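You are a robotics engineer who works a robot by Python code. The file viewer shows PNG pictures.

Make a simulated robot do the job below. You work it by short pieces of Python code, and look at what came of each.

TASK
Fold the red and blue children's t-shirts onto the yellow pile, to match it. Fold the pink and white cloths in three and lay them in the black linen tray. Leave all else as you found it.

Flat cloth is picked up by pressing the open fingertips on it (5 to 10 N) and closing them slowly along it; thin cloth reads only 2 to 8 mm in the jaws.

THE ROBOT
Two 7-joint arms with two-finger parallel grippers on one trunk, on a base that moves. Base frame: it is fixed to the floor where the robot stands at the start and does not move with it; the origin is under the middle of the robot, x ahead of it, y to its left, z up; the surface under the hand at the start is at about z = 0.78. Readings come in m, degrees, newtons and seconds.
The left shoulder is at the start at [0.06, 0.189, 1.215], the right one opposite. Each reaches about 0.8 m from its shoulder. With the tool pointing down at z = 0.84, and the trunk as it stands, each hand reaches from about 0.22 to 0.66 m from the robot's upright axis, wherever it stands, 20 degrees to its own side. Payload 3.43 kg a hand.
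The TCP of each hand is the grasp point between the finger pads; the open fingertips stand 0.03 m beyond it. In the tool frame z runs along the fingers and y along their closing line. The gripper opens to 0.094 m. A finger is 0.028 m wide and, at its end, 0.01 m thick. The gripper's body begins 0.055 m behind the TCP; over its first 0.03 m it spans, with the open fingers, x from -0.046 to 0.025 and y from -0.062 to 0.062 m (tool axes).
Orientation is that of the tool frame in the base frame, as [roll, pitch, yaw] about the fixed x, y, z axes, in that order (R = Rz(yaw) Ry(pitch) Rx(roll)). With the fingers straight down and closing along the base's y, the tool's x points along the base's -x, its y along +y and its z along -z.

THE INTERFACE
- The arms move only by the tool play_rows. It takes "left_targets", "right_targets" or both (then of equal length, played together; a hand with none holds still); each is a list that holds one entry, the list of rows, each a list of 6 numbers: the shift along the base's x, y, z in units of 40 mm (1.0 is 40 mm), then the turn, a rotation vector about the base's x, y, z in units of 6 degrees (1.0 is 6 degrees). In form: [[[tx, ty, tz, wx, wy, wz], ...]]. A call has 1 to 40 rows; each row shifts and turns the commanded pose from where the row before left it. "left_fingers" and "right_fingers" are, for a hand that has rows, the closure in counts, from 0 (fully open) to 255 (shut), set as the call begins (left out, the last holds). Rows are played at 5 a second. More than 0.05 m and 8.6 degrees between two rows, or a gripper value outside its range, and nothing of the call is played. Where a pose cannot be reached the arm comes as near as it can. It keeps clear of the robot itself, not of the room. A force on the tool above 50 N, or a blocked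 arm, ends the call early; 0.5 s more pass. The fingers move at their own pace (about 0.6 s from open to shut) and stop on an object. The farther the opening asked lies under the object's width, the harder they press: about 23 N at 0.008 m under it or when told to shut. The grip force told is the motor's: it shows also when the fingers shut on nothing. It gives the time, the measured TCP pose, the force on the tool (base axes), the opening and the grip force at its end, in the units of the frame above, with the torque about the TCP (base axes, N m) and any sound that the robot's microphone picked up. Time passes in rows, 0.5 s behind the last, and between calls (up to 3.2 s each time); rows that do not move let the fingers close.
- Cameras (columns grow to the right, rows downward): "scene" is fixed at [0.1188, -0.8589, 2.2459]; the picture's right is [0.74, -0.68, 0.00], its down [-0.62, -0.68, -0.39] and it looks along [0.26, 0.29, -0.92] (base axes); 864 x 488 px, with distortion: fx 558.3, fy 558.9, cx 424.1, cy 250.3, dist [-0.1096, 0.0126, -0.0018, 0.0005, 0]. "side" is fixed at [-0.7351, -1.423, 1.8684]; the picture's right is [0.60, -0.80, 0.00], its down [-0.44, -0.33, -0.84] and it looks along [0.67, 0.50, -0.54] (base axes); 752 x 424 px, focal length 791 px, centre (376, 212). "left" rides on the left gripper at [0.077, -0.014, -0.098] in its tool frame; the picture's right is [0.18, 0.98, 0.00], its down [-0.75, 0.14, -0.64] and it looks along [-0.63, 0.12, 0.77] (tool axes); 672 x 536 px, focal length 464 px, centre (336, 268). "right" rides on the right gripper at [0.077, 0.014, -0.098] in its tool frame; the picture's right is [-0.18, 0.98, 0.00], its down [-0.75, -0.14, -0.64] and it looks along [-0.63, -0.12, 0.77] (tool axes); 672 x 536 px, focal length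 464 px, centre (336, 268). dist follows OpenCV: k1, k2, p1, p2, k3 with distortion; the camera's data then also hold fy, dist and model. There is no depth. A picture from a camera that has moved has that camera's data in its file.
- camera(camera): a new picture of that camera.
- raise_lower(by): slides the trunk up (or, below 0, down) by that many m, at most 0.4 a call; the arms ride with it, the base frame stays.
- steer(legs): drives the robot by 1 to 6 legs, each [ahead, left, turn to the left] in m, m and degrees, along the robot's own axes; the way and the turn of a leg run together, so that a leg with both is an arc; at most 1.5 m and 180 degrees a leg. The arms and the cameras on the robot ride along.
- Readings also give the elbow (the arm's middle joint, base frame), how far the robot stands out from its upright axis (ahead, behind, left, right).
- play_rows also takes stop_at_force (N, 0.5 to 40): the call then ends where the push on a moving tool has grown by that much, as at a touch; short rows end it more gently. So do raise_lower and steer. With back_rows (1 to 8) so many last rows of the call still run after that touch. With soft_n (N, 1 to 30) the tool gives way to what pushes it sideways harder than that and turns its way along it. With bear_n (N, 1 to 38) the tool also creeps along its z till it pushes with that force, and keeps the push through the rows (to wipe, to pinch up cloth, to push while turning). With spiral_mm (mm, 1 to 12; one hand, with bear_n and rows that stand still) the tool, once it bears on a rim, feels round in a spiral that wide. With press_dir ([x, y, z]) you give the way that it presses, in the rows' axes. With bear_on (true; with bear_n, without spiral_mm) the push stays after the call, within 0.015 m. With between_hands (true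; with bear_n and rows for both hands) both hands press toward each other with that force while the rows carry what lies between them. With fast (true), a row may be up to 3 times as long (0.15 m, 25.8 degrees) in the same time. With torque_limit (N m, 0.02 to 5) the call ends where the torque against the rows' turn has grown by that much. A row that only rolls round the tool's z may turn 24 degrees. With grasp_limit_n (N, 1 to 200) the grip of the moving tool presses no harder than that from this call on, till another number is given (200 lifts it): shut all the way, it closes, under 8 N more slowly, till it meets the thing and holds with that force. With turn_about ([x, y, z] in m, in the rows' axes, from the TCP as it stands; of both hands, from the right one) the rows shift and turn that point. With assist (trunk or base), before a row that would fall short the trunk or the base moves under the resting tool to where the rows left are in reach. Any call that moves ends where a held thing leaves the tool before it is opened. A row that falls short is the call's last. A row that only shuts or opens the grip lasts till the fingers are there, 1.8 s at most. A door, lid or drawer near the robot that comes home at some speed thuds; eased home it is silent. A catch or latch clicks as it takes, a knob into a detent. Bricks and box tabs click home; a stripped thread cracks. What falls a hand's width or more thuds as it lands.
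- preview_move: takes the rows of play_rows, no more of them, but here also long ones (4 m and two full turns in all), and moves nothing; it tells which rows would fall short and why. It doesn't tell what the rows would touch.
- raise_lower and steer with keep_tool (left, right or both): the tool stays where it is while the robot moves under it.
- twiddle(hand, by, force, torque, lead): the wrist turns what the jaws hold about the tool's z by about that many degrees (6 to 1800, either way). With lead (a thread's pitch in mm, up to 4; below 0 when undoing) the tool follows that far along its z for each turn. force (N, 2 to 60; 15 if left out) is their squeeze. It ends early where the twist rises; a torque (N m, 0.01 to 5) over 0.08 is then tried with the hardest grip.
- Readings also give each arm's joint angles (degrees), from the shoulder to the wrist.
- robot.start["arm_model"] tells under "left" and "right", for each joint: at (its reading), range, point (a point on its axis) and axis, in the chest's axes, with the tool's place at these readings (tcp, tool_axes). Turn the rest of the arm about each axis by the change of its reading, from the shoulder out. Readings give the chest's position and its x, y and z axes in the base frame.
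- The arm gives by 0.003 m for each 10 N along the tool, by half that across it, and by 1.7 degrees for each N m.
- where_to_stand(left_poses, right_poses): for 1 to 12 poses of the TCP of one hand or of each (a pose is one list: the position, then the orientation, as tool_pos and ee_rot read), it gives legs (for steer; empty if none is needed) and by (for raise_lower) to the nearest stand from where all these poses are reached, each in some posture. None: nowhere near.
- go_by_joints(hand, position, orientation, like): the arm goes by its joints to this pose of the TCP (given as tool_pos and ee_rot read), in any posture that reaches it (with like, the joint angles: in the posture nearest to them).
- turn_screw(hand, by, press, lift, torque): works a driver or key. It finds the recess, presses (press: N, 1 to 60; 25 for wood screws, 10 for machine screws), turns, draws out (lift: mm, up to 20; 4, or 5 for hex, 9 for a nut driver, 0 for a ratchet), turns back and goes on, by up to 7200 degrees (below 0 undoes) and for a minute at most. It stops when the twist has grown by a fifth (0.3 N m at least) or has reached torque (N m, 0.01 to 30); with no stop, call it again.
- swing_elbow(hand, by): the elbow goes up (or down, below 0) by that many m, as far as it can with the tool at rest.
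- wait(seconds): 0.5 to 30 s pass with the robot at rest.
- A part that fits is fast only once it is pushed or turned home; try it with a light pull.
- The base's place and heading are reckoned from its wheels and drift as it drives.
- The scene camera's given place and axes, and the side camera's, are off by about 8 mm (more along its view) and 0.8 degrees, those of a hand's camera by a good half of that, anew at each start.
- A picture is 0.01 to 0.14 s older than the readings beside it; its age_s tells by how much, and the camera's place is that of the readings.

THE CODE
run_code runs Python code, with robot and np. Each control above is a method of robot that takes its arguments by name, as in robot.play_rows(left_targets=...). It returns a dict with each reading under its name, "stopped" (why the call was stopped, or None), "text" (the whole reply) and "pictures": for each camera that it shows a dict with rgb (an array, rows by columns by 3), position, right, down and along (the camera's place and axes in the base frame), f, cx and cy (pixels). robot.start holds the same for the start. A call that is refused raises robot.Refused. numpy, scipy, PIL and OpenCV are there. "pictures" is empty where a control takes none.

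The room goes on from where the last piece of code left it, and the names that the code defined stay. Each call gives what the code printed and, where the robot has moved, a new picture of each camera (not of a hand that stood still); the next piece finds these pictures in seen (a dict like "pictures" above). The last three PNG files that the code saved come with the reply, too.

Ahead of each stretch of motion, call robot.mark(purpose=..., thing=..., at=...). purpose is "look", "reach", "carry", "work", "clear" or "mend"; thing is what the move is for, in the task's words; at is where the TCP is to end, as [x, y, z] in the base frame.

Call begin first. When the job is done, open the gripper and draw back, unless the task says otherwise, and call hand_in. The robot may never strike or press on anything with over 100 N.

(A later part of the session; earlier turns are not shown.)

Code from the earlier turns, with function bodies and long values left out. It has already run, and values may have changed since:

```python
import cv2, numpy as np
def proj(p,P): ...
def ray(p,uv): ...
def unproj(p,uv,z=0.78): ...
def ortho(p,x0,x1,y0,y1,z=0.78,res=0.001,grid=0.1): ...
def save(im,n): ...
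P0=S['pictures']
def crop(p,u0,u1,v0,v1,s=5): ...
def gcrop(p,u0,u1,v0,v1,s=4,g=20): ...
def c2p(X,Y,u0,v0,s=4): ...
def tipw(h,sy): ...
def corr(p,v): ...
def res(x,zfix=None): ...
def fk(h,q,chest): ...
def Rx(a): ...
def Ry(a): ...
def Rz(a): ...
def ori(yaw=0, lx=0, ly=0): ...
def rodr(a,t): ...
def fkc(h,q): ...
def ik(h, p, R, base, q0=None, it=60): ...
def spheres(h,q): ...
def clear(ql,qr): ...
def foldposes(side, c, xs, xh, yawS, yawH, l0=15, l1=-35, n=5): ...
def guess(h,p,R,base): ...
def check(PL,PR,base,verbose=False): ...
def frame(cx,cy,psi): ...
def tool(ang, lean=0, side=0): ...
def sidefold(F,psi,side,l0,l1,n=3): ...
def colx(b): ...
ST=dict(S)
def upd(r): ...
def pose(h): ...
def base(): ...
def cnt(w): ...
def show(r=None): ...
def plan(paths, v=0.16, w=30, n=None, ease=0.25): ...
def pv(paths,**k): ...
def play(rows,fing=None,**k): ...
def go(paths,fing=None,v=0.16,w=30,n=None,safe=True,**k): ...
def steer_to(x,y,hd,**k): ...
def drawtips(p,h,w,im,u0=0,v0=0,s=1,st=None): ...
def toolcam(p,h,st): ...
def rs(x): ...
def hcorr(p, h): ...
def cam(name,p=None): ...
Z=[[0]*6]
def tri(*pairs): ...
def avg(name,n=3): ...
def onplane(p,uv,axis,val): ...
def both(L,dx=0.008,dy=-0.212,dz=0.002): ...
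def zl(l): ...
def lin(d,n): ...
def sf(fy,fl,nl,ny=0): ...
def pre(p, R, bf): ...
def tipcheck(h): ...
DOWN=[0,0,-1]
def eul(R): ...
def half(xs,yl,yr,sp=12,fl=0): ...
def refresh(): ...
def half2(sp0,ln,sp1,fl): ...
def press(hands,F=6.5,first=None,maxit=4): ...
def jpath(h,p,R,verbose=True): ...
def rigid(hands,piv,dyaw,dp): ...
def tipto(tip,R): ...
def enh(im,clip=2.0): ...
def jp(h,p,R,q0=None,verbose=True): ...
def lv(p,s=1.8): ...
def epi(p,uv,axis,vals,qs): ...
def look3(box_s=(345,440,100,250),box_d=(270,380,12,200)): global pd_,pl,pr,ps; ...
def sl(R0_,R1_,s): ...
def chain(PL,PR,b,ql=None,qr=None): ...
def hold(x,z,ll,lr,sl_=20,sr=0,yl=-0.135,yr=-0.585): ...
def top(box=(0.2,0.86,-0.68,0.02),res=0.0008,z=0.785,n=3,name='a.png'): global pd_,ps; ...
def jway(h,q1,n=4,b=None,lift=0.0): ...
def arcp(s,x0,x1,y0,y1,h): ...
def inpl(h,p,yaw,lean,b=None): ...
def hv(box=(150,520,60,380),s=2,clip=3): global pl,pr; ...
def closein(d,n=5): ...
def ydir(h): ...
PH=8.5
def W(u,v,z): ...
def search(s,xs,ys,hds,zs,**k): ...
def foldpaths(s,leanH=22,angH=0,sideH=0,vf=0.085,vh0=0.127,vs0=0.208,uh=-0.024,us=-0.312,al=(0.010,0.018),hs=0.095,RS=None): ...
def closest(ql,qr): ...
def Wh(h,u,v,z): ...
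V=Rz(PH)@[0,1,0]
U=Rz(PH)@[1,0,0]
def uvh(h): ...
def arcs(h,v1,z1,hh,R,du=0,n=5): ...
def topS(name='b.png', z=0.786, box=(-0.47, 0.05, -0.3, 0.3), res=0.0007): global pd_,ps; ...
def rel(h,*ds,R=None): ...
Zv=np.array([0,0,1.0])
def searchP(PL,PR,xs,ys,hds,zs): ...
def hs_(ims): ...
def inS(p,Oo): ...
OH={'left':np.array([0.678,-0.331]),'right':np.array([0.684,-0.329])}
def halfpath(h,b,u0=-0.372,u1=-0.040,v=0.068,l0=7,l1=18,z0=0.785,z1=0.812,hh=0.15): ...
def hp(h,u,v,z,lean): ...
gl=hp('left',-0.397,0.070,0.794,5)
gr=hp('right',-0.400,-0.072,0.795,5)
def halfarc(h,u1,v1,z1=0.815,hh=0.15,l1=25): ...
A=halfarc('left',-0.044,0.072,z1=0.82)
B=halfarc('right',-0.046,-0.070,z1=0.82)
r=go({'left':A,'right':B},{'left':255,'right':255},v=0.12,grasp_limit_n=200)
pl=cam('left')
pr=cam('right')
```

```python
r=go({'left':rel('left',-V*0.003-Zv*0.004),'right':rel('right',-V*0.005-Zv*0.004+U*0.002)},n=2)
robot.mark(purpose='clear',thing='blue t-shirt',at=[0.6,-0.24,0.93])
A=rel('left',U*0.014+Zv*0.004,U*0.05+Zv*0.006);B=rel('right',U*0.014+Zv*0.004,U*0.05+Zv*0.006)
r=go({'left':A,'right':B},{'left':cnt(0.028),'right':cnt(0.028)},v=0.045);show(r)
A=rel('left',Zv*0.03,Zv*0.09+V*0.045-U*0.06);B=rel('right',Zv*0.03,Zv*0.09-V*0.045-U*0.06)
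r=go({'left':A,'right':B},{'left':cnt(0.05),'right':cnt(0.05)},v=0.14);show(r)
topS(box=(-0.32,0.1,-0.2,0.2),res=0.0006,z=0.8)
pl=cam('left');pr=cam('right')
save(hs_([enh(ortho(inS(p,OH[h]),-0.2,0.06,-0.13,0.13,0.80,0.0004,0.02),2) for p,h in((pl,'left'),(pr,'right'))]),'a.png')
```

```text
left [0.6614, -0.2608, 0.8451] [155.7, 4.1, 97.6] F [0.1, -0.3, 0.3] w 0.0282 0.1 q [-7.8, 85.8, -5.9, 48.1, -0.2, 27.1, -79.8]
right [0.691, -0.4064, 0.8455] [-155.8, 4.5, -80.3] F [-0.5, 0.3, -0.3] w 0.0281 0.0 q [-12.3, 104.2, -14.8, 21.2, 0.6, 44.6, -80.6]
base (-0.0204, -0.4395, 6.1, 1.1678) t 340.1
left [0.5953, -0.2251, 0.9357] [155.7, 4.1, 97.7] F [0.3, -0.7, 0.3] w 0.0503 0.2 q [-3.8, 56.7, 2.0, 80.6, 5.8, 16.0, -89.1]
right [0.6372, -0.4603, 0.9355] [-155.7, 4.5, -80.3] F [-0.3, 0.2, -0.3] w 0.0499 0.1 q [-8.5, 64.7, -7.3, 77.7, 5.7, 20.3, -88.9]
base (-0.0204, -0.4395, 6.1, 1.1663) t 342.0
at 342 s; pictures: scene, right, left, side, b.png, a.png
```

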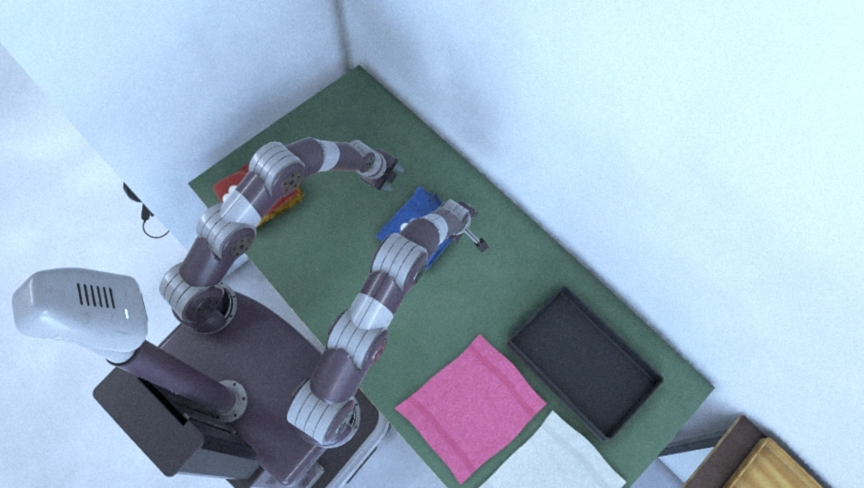

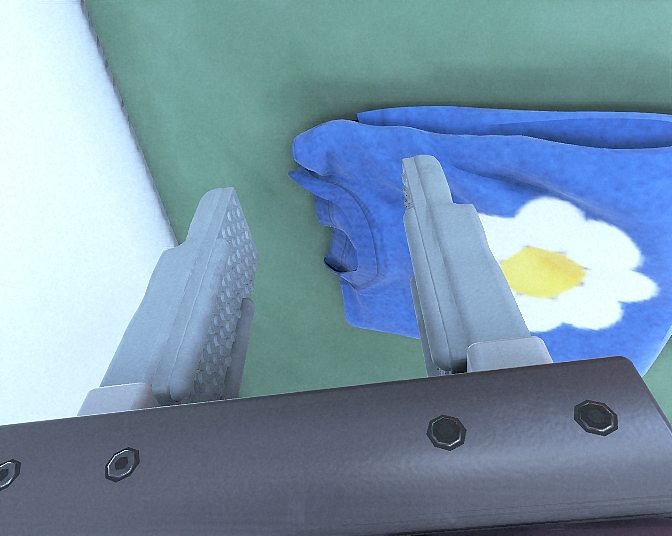

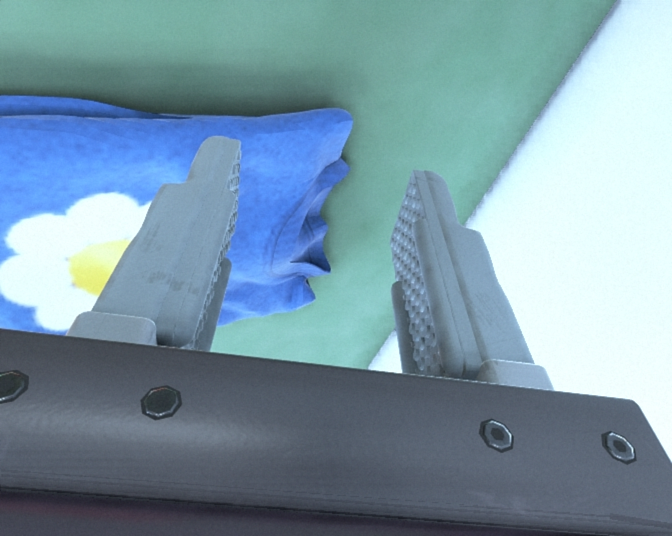

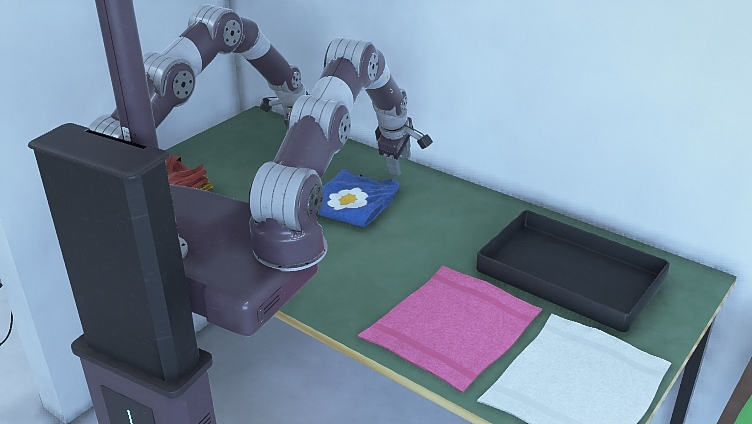

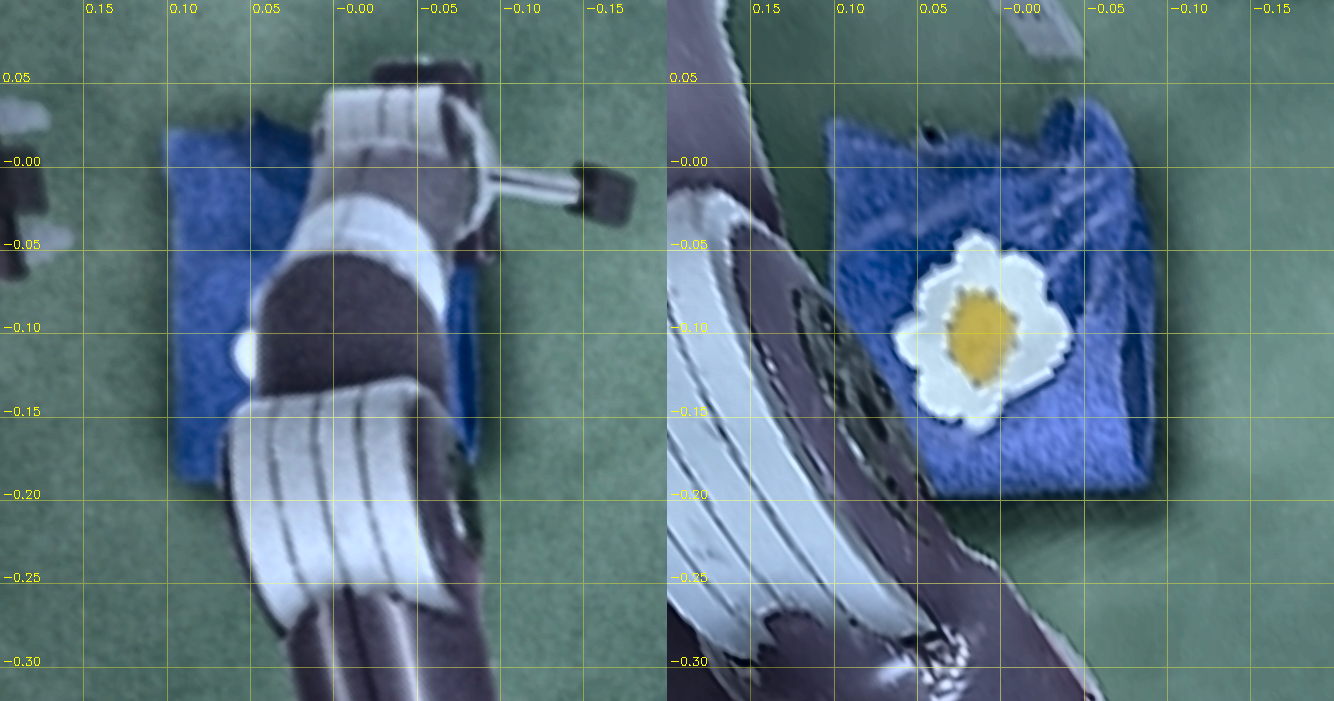

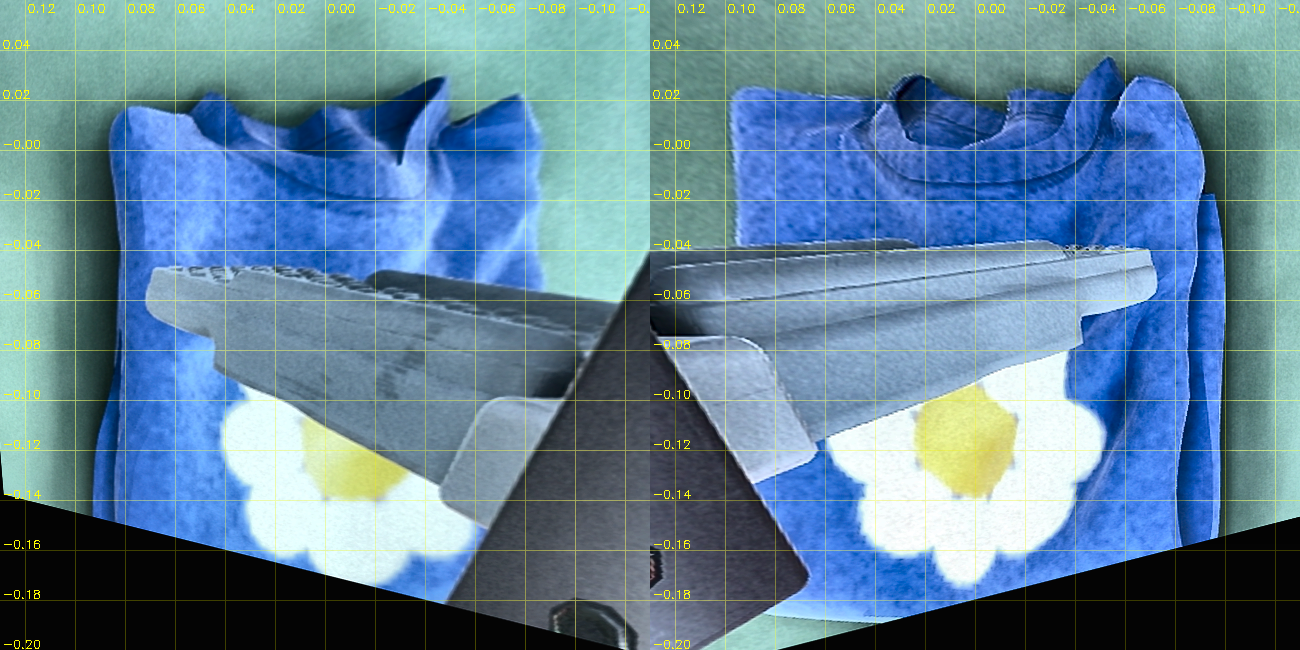

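```python
bf=(*[float(x) for x in W(-0.54,-0.004,0)[:2]],PH,1.166);print(bf,colx(bf))
CL=Rz(PH)@Rx(-14)@tool(0);CR=Rz(PH)@Rx(14)@tool(0)
hL=tipto(Wh('left',-0.095,0.072,0.875),CL);hR=tipto(Wh('right',-0.095,-0.08,0.875),CR)
gL=tipto(Wh('left',-0.075,0.05,0.79),CL);gR=tipto(Wh('right',-0.075,-0.058,0.79),CR)
print(check([hL,gL],[hR,gR],bf,True))
a=pre(*hL,bf);b=pre(*hR,bf)
q1,e=ik('left',*a,base(),[-10,45,15,105,30,20,-20]);q2,e2=ik('right',*b,base(),[-10,45,15,105,30,20,-20]);print(np.round(q1),e,np.round(q2),e2,clear(q1,q2))
A=jway('left',q1,lift=0.01);B=jway('right',q2,lift=0.01);_=chain(A,B,base());pv({'left':A,'right':B})
```

```text
(0.14652267142908326, -0.4117731454634374, 8.5, 1.166) 0.08070424936179486
[ -9.  34.  31.  91.  33.  26. -22.] [ -8.  35.  30.  90.  32.  27. -21.] [0.    0.    0.059 0.19 ]
[-11.  50.  32.  78.  38.  23. -24.] [-10.  51.  31.  77.  37.  23. -24.] [0.    0.    0.015 0.215]
(0.0, 0.015, 0.19)
[ -9.  42.  14. 102.  37.  23. -26.] 3.127993538684796e-05 [ -8.  43.  13. 101.  36.  24. -25.] 4.401242050888628e-05 (np.float64(0.05879317288243103), np.float64(0.18954629844745344))
[ 0.551 -0.248  0.929] [ -5.  53.   4.  86.  13.  19. -73.] 0.0001 | [ 0.59  -0.464  0.928] [ -9.  61.  -6.  85.  13.  22. -72.] 0.0 [0.113 0.297]
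[ 0.505 -0.271  0.922] [ -6.  50.   5.  93.  21.  21. -57.] 0.0 | [ 0.54  -0.469  0.922] [ -8.  56.  -3.  93.  20.  23. -56.] 0.0 [0.084 0.284]
[ 0.458 -0.292  0.913] [ -7.  47.   7.  99.  29.  22. -41.] 0.0 | [ 0.488 -0.472  0.913] [ -8.  53.  -1. 101.  28.  23. -41.] 0.0 [0.065 0.236]
[ 0.411 -0.312  0.904] [ -9.  45.   9. 106.  38.  23. -27.] 0.0 | [ 0.435 -0.476  0.904] [ -8.  50.   1. 108.  37.  23. -27.] 0.0 [0.059 0.19 ]
preview 19 every row is in reach
at 342 s; pictures: scene, side
```

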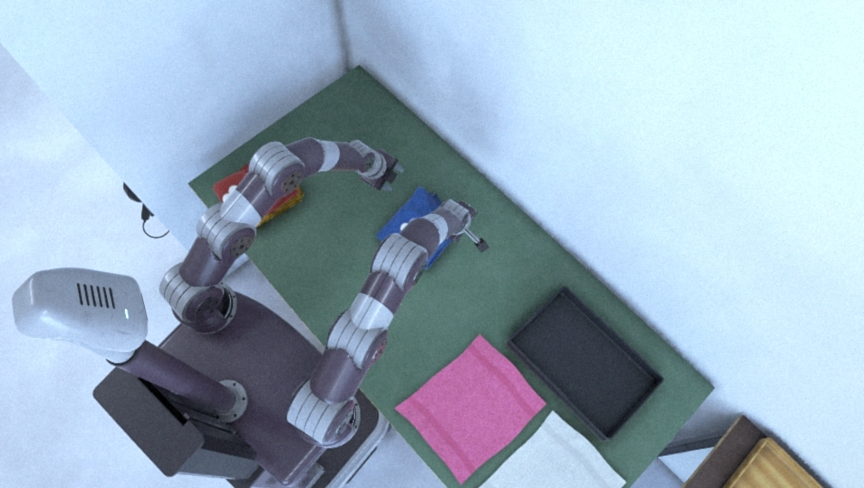

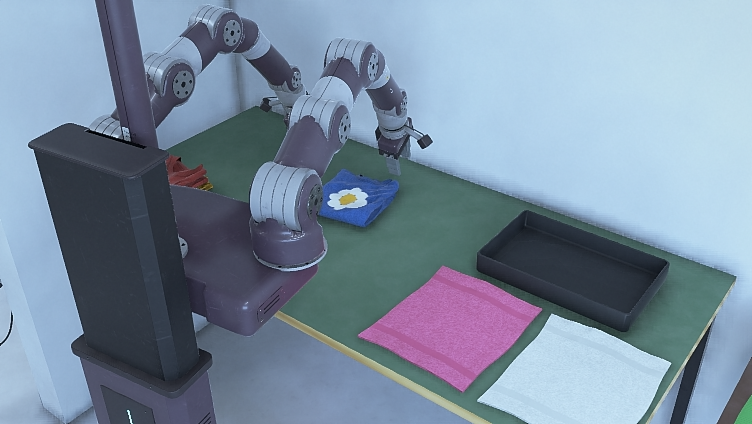

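```python
robot.mark(purpose='reach',thing='blue t-shirt',at=[float(x) for x in hL[0]])
r=go({'left':A,'right':B},{'left':cnt(0.05),'right':cnt(0.05)},v=0.2,w=42)
r=steer_to(*bf[:3]);show(r)
pl=cam('left');pr=cam('right')
save(hs_([enh(ortho(inS(p,OH[h]),-0.16,0.06,-0.13,0.13,0.79,0.0004,0.02),2) for p,h in((pl,'left'),(pr,'right'))]),'a.png')
```

```text
left [0.5724, -0.2654, 0.9043] [-166.0, 0.3, -171.4] F [-0.1, 0.0, 0.1] w 0.0503 0.1 q [-9.1, 43.6, 10.6, 105.6, 39.0, 22.2, -27.7]
right [0.6037, -0.4284, 0.9055] [165.9, 0.1, -171.5] F [-0.4, 0.3, -0.2] w 0.0499 0.0 q [-7.6, 47.4, 3.7, 108.4, 38.2, 22.9, -27.9]
base (0.1479, -0.4059, 8.7, 1.1662) t 347.3
at 347 s; pictures: scene, right, left, side, a.png
```

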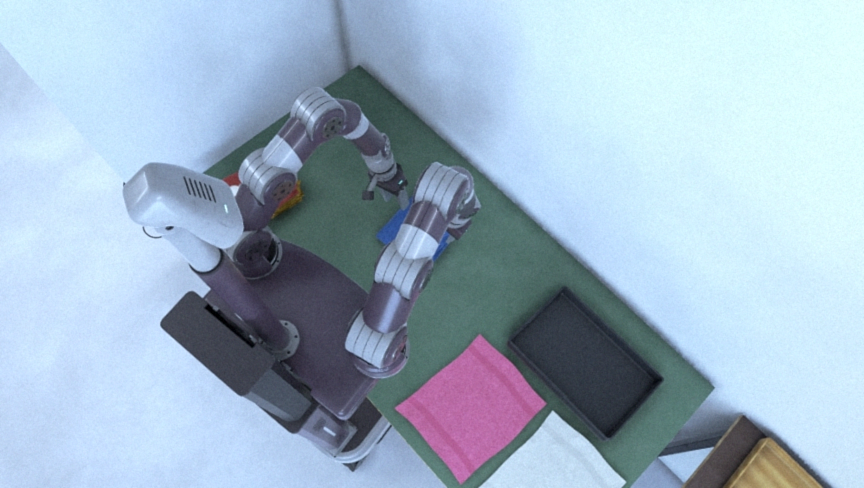

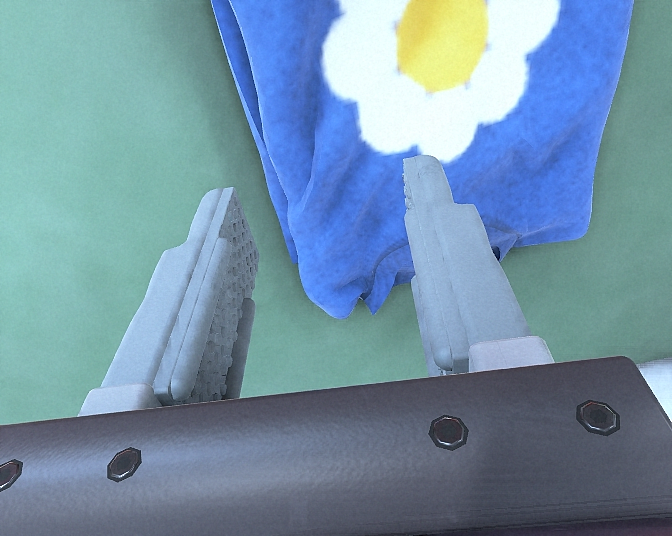

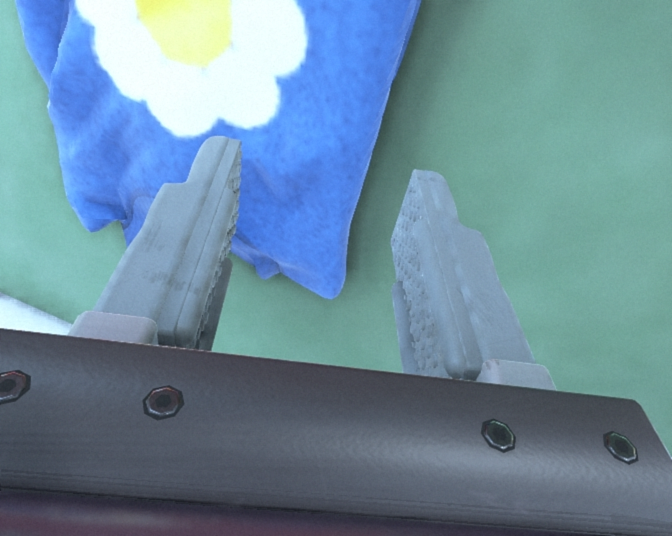

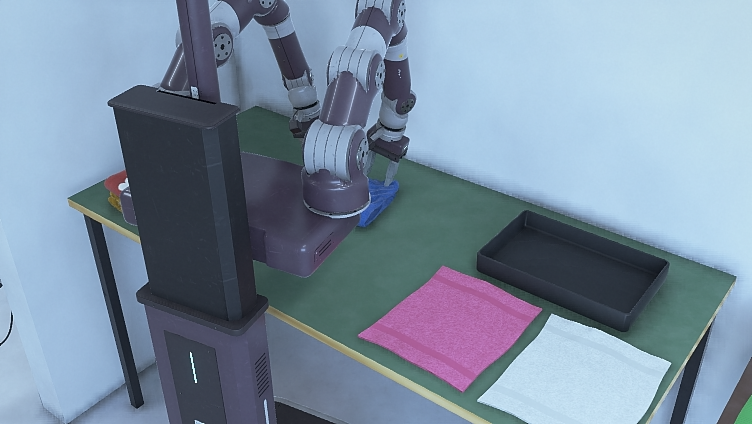

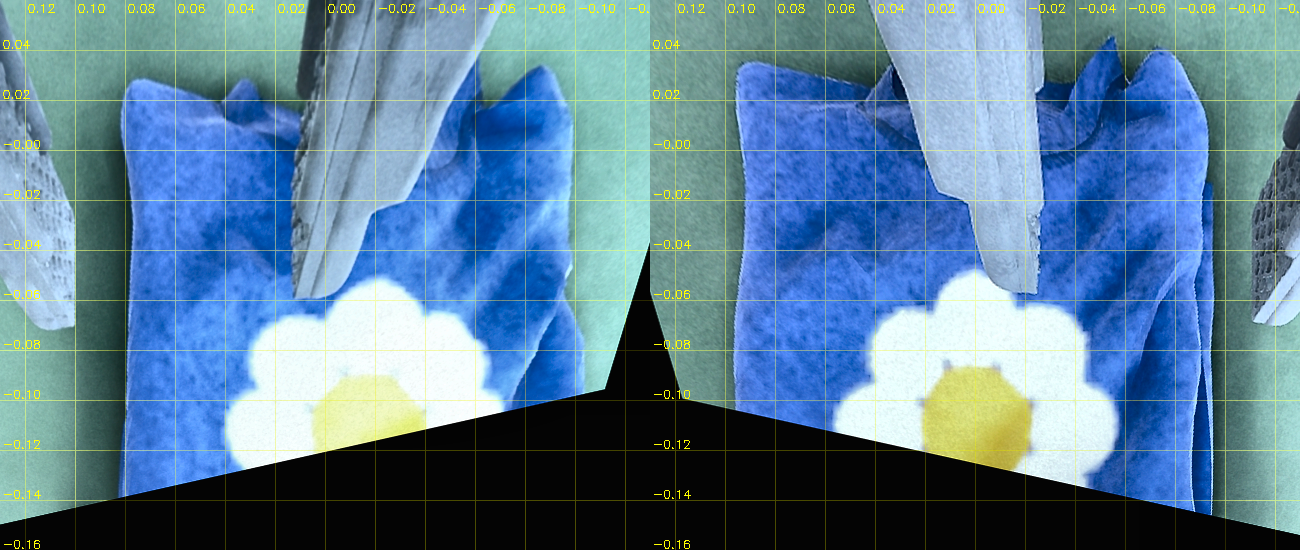

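```python
CL=Rz(PH)@Rx(-15)@tool(0);CR=Rz(PH)@Rx(15)@tool(0)
gL=tipto(Wh('left',-0.072,0.065,0.797),CL);gR=tipto(Wh('right',-0.070,-0.076,0.798),CR)
robot.mark(purpose='reach',thing='blue t-shirt',at=[float(x) for x in gL[0]])
r=go({'left':[(gL[0]+[0,0,0.035]+V*0.003,CL),gL],'right':[(gR[0]+[0,0,0.035]-V*0.003,CR),gR]},{'left':cnt(0.048),'right':cnt(0.05)},v=0.09);show(r)
r=play({'left':Z*7,'right':Z*7},bear_n=7,press_dir=DOWN);show(r);hv()
```

```text
left [0.5967, -0.27, 0.8262] [-164.9, 0.0, -171.4] F [0.1, 0.1, -0.1] w 0.0473 0.1 q [-9.2, 57.1, 13.4, 92.0, 46.0, 20.9, -34.6]
right [0.6269, -0.4222, 0.8261] [165.2, 0.0, -171.5] F [-0.2, 0.0, -0.3] w 0.0499 0.0 q [-7.2, 61.0, 6.3, 95.2, 44.3, 21.2, -34.6]
base (0.1479, -0.4059, 8.7, 1.1662) t 349.1
left [0.5957, -0.2698, 0.8157] [-165.1, -0.1, -171.4] F [-2.1, 0.3, 7.6] w 0.0469 0.0 q [-9.2, 58.9, 13.7, 90.5, 46.3, 20.5, -35.0]
right [0.6269, -0.4218, 0.8196] [165.4, 0.2, -171.5] F [-1.5, -1.1, 7.0] w 0.0498 0.1 q [-7.3, 62.1, 6.6, 94.0, 44.6, 20.8, -34.9]
base (0.1478, -0.4059, 8.7, 1.1665) t 350.7
at 351 s; pictures: scene, right, left, side, a.png
```

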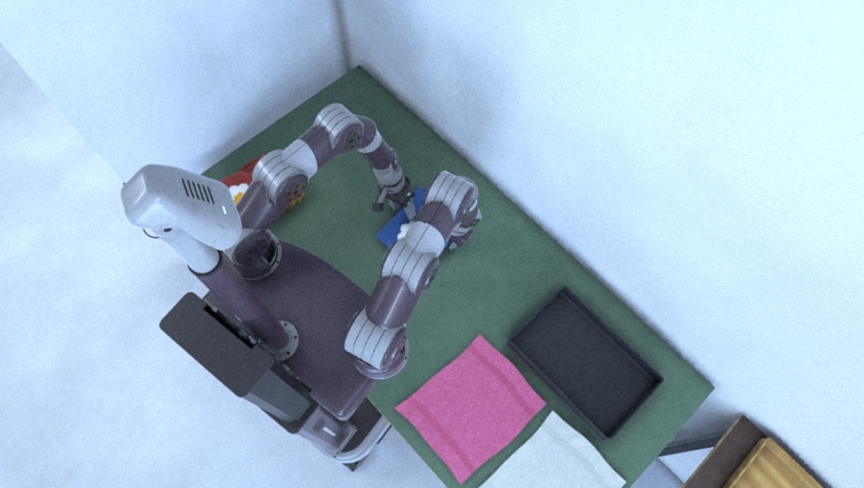

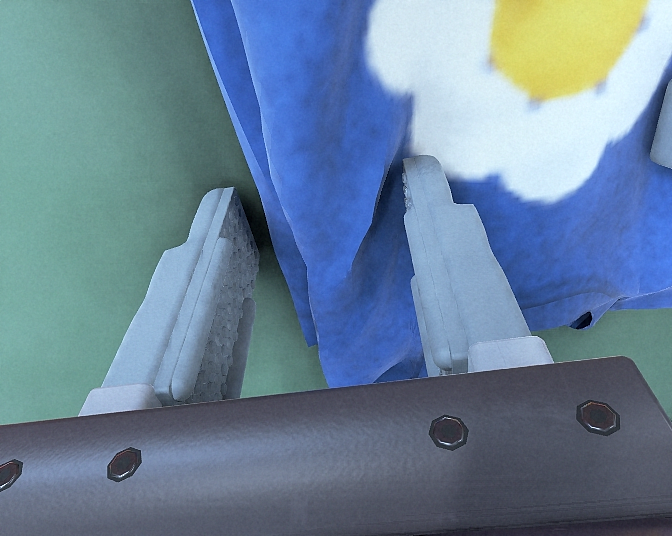

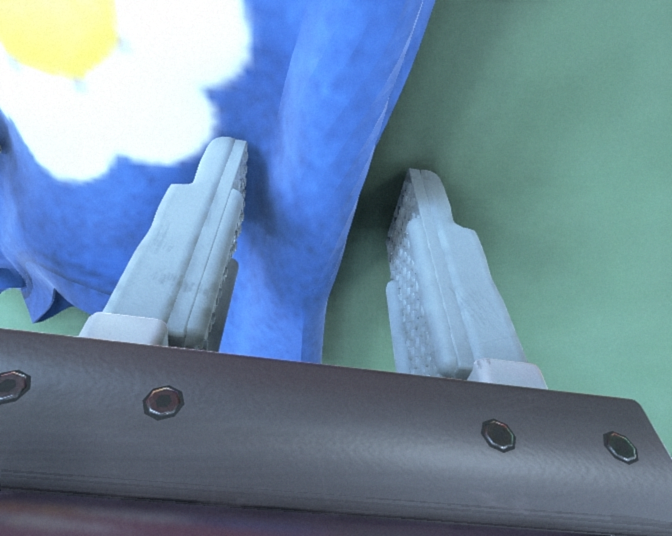

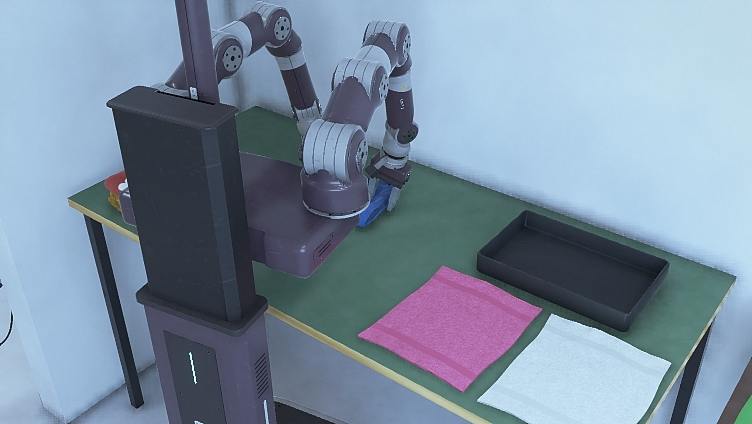

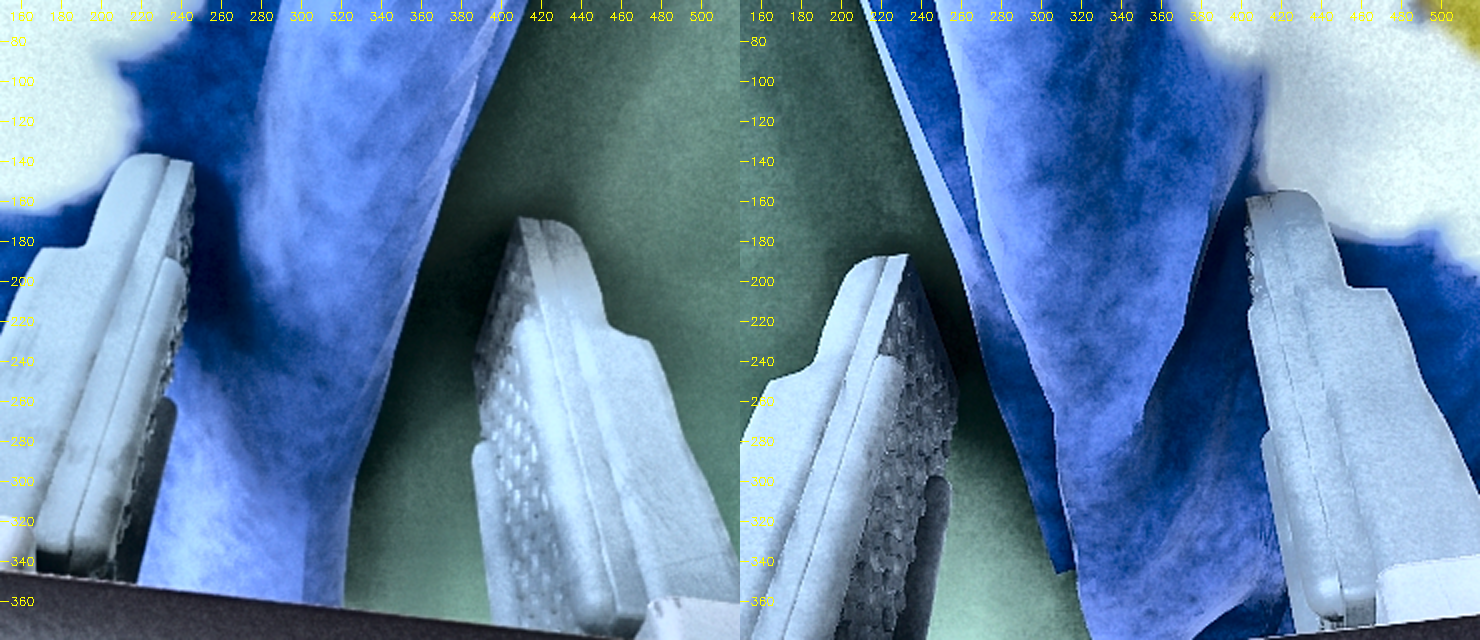

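```python
r=closein({'left':-V*0.016-Zv*0.002,'right':V*0.017-Zv*0.002},7);show(r)
print(uvh('left'),uvh('right'))
robot.mark(purpose='carry',thing='blue t-shirt',at=[0.33,0.09,0.89])
if min(ST['left_gripper_width'],ST['right_gripper_width'])>0.005:
    r=go({'left':rel('left',Zv*0.045),'right':rel('right',Zv*0.045)},{'left':255,'right':255},v=0.06,grasp_limit_n=200);show(r)
hv((0,672,0,400),1)
```

```text
left [0.5989, -0.2857, 0.8142] [-165.0, 0.2, -171.4] F [-0.8, -0.3, 9.7] w 0.007 16.1 q [-11.4, 59.4, 13.6, 89.7, 47.0, 20.2, -33.5]
right [0.6244, -0.4051, 0.8172] [164.8, 0.3, -171.6] F [-0.7, 0.8, 7.7] w 0.0076 20.4 q [-9.3, 62.6, 6.9, 93.1, 46.7, 20.8, -34.7]
base (0.1478, -0.4058, 8.7, 1.1664) t 352.2
[-0.07142069  0.04872976  0.7852224 ] [-0.07002833 -0.05858927  0.7882499 ]
left [0.5985, -0.2859, 0.8558] [-165.2, 0.0, -171.4] F [-0.3, 0.1, -0.8] w 0.0065 14.9 q [-11.5, 53.2, 11.7, 95.0, 41.5, 22.1, -27.5]
right [0.6242, -0.4053, 0.8593] [165.0, 0.1, -171.7] F [-0.1, 0.4, -0.7] w 0.0073 20.3 q [-9.5, 56.2, 5.3, 98.1, 41.0, 22.7, -28.5]
base (0.1479, -0.4059, 8.7, 1.1662) t 354.7
at 355 s; pictures: scene, right, left, side, a.png
```

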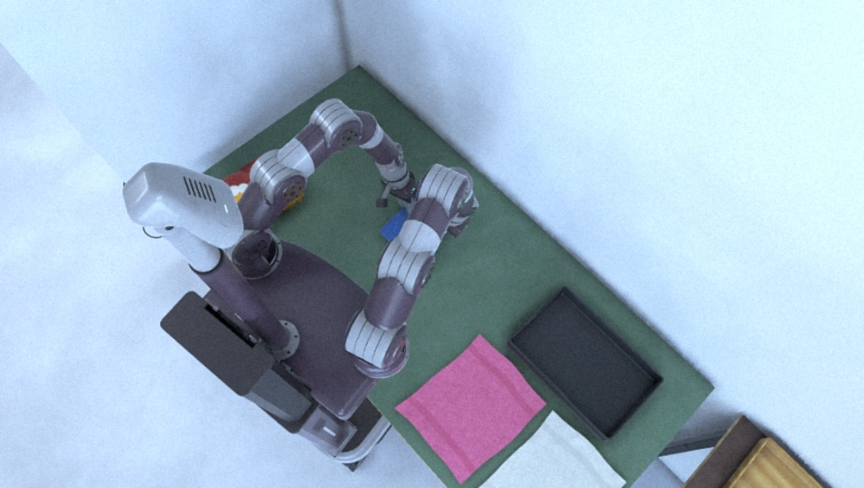

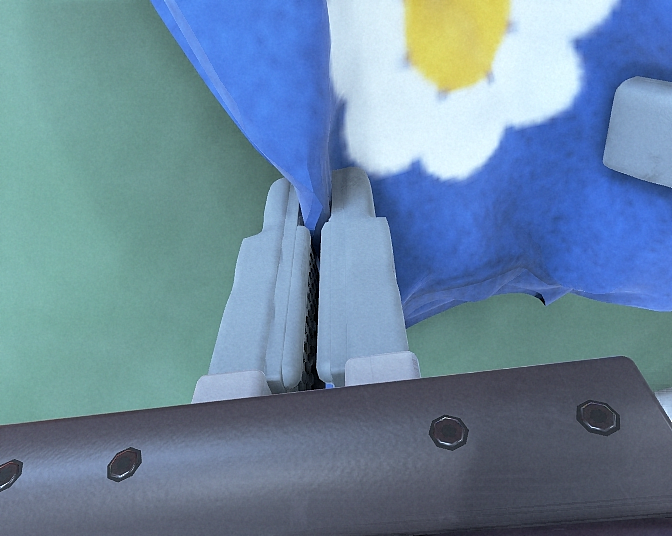

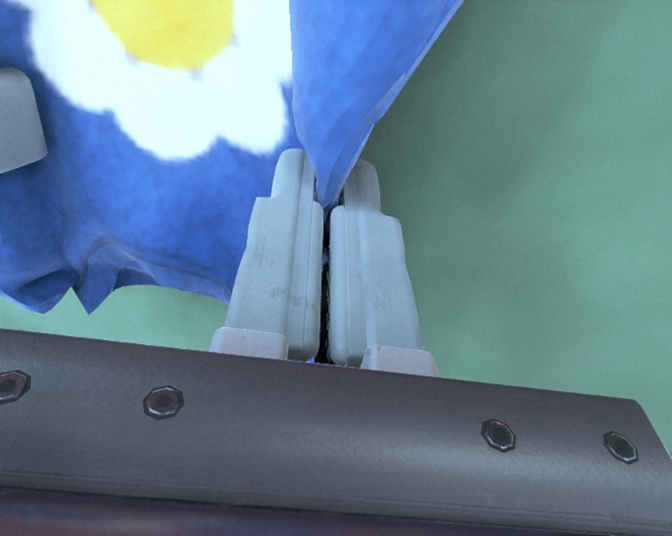

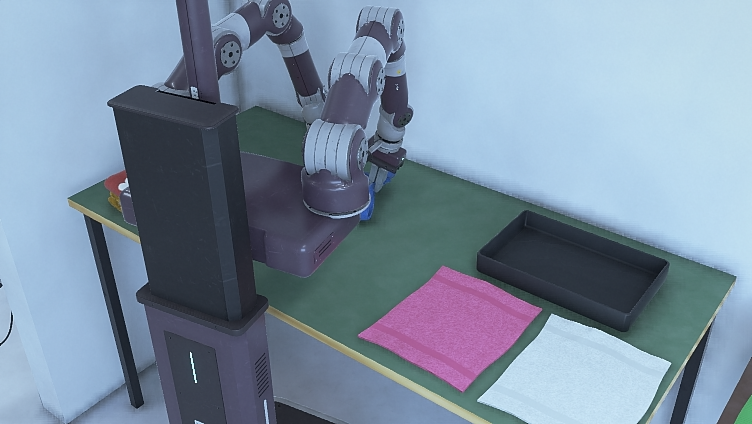

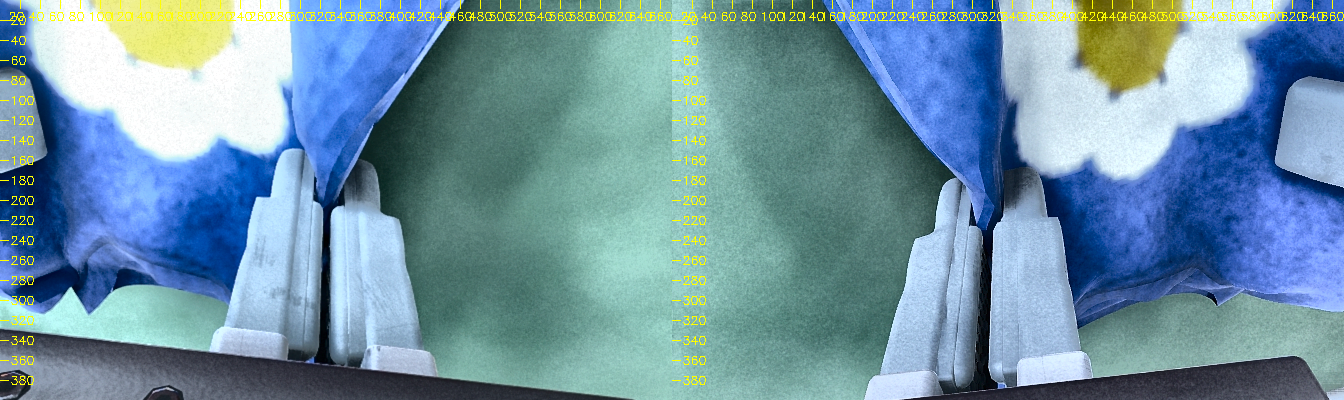

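```python
pd_=avg('side',4);ps=avg('scene',3)
q=dict(pd_);q['rgb']=enh(pd_['rgb'],3);A=gcrop(q,340,420,150,240,9,10)
q=dict(ps);q['rgb']=enh(ps['rgb'],3);B=gcrop(q,360,450,180,270,9,10)
save(hs_([A,B]),'a.png')
```

```text
at 355 s; pictures: a.png
```

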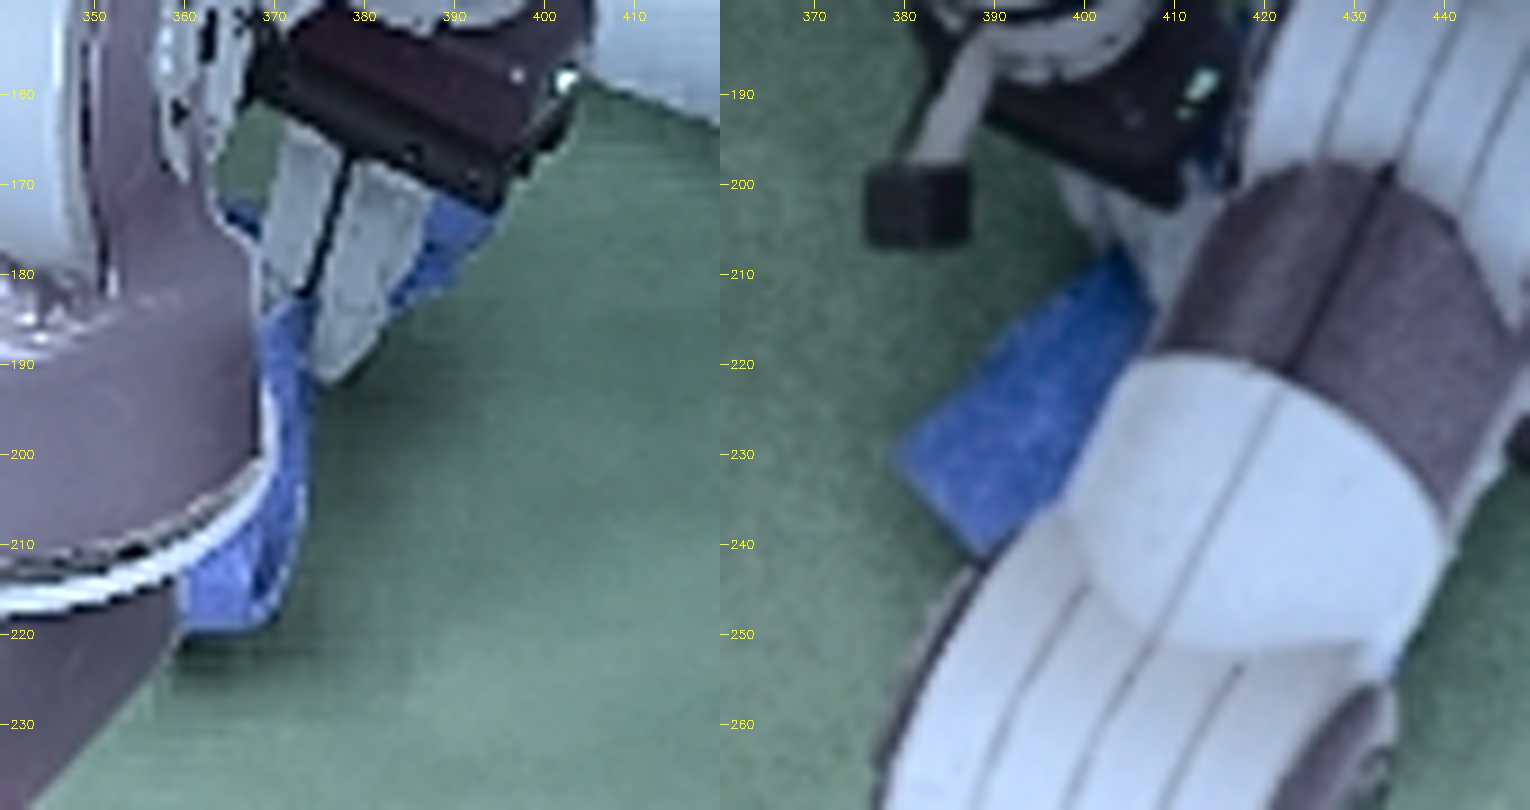

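```python
tl,Rl=pose('left');tr,Rr=pose('right')
piv=(Wh('left',-0.0707,-0.0035,0)+Wh('right',-0.0707,-0.0035,0))/2;piv[2]=0.8575;print(piv)
def place(c,z,yaw=0):
    o=rigid(['left','right'],piv,yaw-PH,np.array([c[0],c[1],z])-piv);return o['left'],o['right']
for bf in[(-0.05,-0.035,0,1.166),(-0.08,-0.035,0,1.166),(-0.11,-0.035,0,1.166)]:
    a,b=place((0.332,0.08),0.96);c,d=place((0.332,0.08),0.885)
    print(bf);_=chain([a,c],[b,d],bf)
ps=avg('scene',4)
save(hs_([enh(ortho(ps,0.15,0.5,-0.08,0.26,0.83,0.0005,0.05)),enh(ortho(cam('scene',P0['scene']) if 'CC' in globals() and 'corrected' not in P0['scene'] else P0['scene'],0.15,0.5,-0.08,0.26,0.81,0.0005,0.05))]),'a.png')
```

```text
[ 0.61159391 -0.34391168  0.8575    ]
(-0.05, -0.035, 0, 1.166)
[0.328 0.139 0.958] [  7.  27.  15. 120.  38.  24. -42.] 0.0002 | [0.335 0.017 0.962] [-30.  40.   0. 115.  37.  22.  -4.] 0.0002 [0.019 0.124]
[0.328 0.139 0.883] [  7.  35.  25. 111.  56.  18. -61.] 0.0001 | [0.335 0.017 0.887] [-30.  48.   8. 108.  57.  15. -25.] 0.0002 [0.018 0.125]
(-0.08, -0.035, 0, 1.166)
[0.328 0.139 0.958] [  6.  32.  12. 115.  33.  28. -36.] 0.0001 | [0.335 0.017 0.962] [-28.  43.  -1. 109.  32.  26.  -0.] 0.0 [0.018 0.155]
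[0.328 0.139 0.883] [  6.  41.  19. 108.  47.  20. -51.] 0.0 | [0.335 0.017 0.887] [-28.  52.   4. 104.  46.  19. -15.] 0.0001 [0.018 0.155]
(-0.11, -0.035, 0, 1.166)
[0.328 0.139 0.958] [  6.  36.   9. 109.  29.  31. -31.] 0.0 | [0.335 0.017 0.962] [-26.  47.  -3. 102.  28.  30.   2.] 0.0 [0.018 0.185]
[0.328 0.139 0.883] [  6.  45.  14. 103.  39.  24. -42.] 0.0002 | [0.335 0.017 0.887] [-26.  56.   1.  98.  37.  23.  -8.] 0.0002 [0.018 0.185]
at 355 s; pictures: a.png
```

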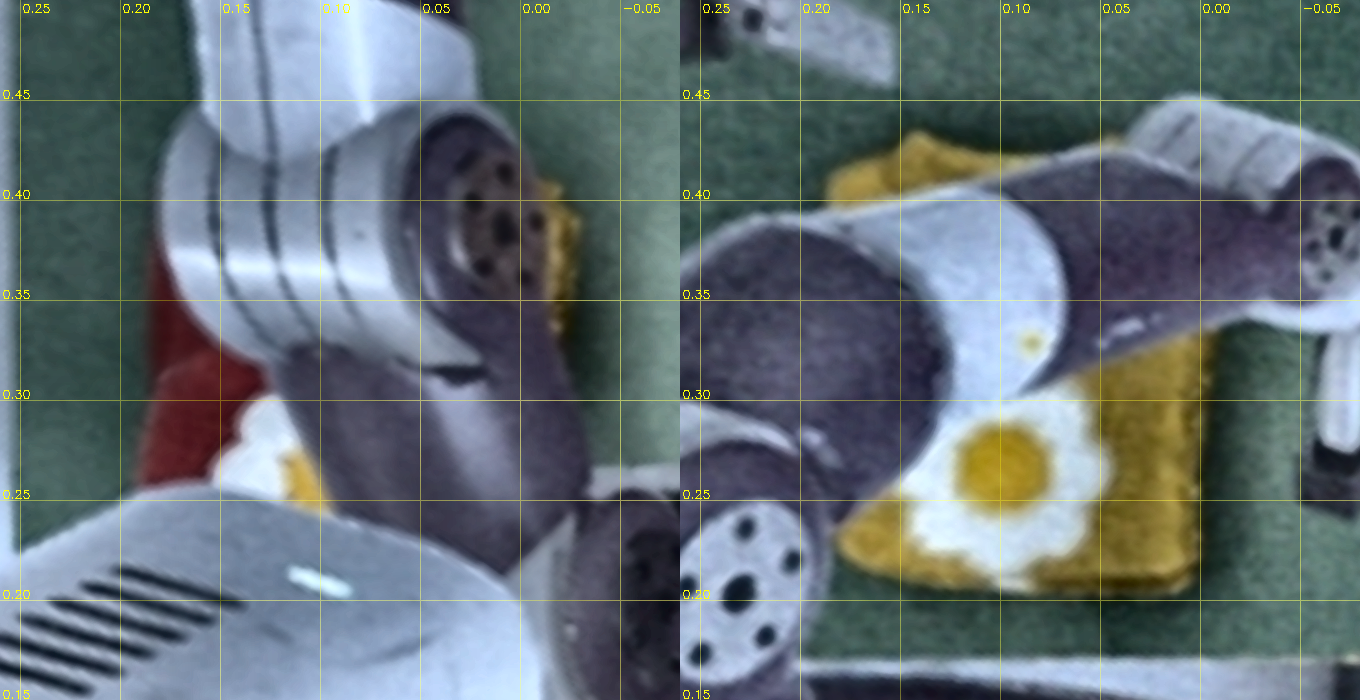

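```python
bf=(-0.10,-0.04,0,1.166)
a,b=place((0.285,0.075),0.965);a=pre(*a,bf);b=pre(*b,bf)
m=lambda x,t:(t+(x[0]-t)*[0.3,0.3,0.7],x[1])
robot.mark(purpose='carry',thing='blue t-shirt',at=[0.33,0.139,0.885])
r=go({'left':[m(a,tl),a],'right':[m(b,tr),b]},v=0.12);show(r)
save(cam('side')['rgb'],'c.png')
r=steer_to(*bf[:3]);show(r)
pl=cam('left');pr=cam('right');ps=avg('scene',3);pd_=avg('side',3)
save(hs_([enh(ortho(p,0.25,0.5,-0.04,0.22,0.83,0.0004,0.02),2) for p in(pl,pr)]),'a.png')
```

```text
left [0.4985, -0.1752, 0.9629] [-165.0, 0.1, -171.3] F [0.1, -0.2, -0.5] w 0.0065 14.8 q [7.5, 26.0, 15.4, 119.0, 36.0, 25.8, -41.0]
right [0.5243, -0.2943, 0.9665] [164.9, -0.1, -171.2] F [-0.3, 0.3, -0.6] w 0.0073 20.0 q [-30.2, 37.7, 2.9, 112.3, 35.0, 23.2, -1.8]
base (0.1479, -0.4059, 8.7, 1.1663) t 358.2
left [0.2911, 0.1255, 0.963] [-165.1, 0.0, 178.5] F [0.1, 0.2, -0.3] w 0.0065 14.6 q [7.3, 26.0, 15.4, 119.0, 36.0, 25.8, -40.8]
right [0.2959, 0.0037, 0.9662] [164.7, -0.1, 178.6] F [-0.3, 0.2, -0.6] w 0.0073 20.1 q [-30.1, 37.7, 2.9, 112.3, 35.2, 23.3, -2.1]
base (-0.097, -0.0411, -1.9, 1.1663) t 361.1
at 362 s; pictures: scene, right, left, side, c.png, a.png
```

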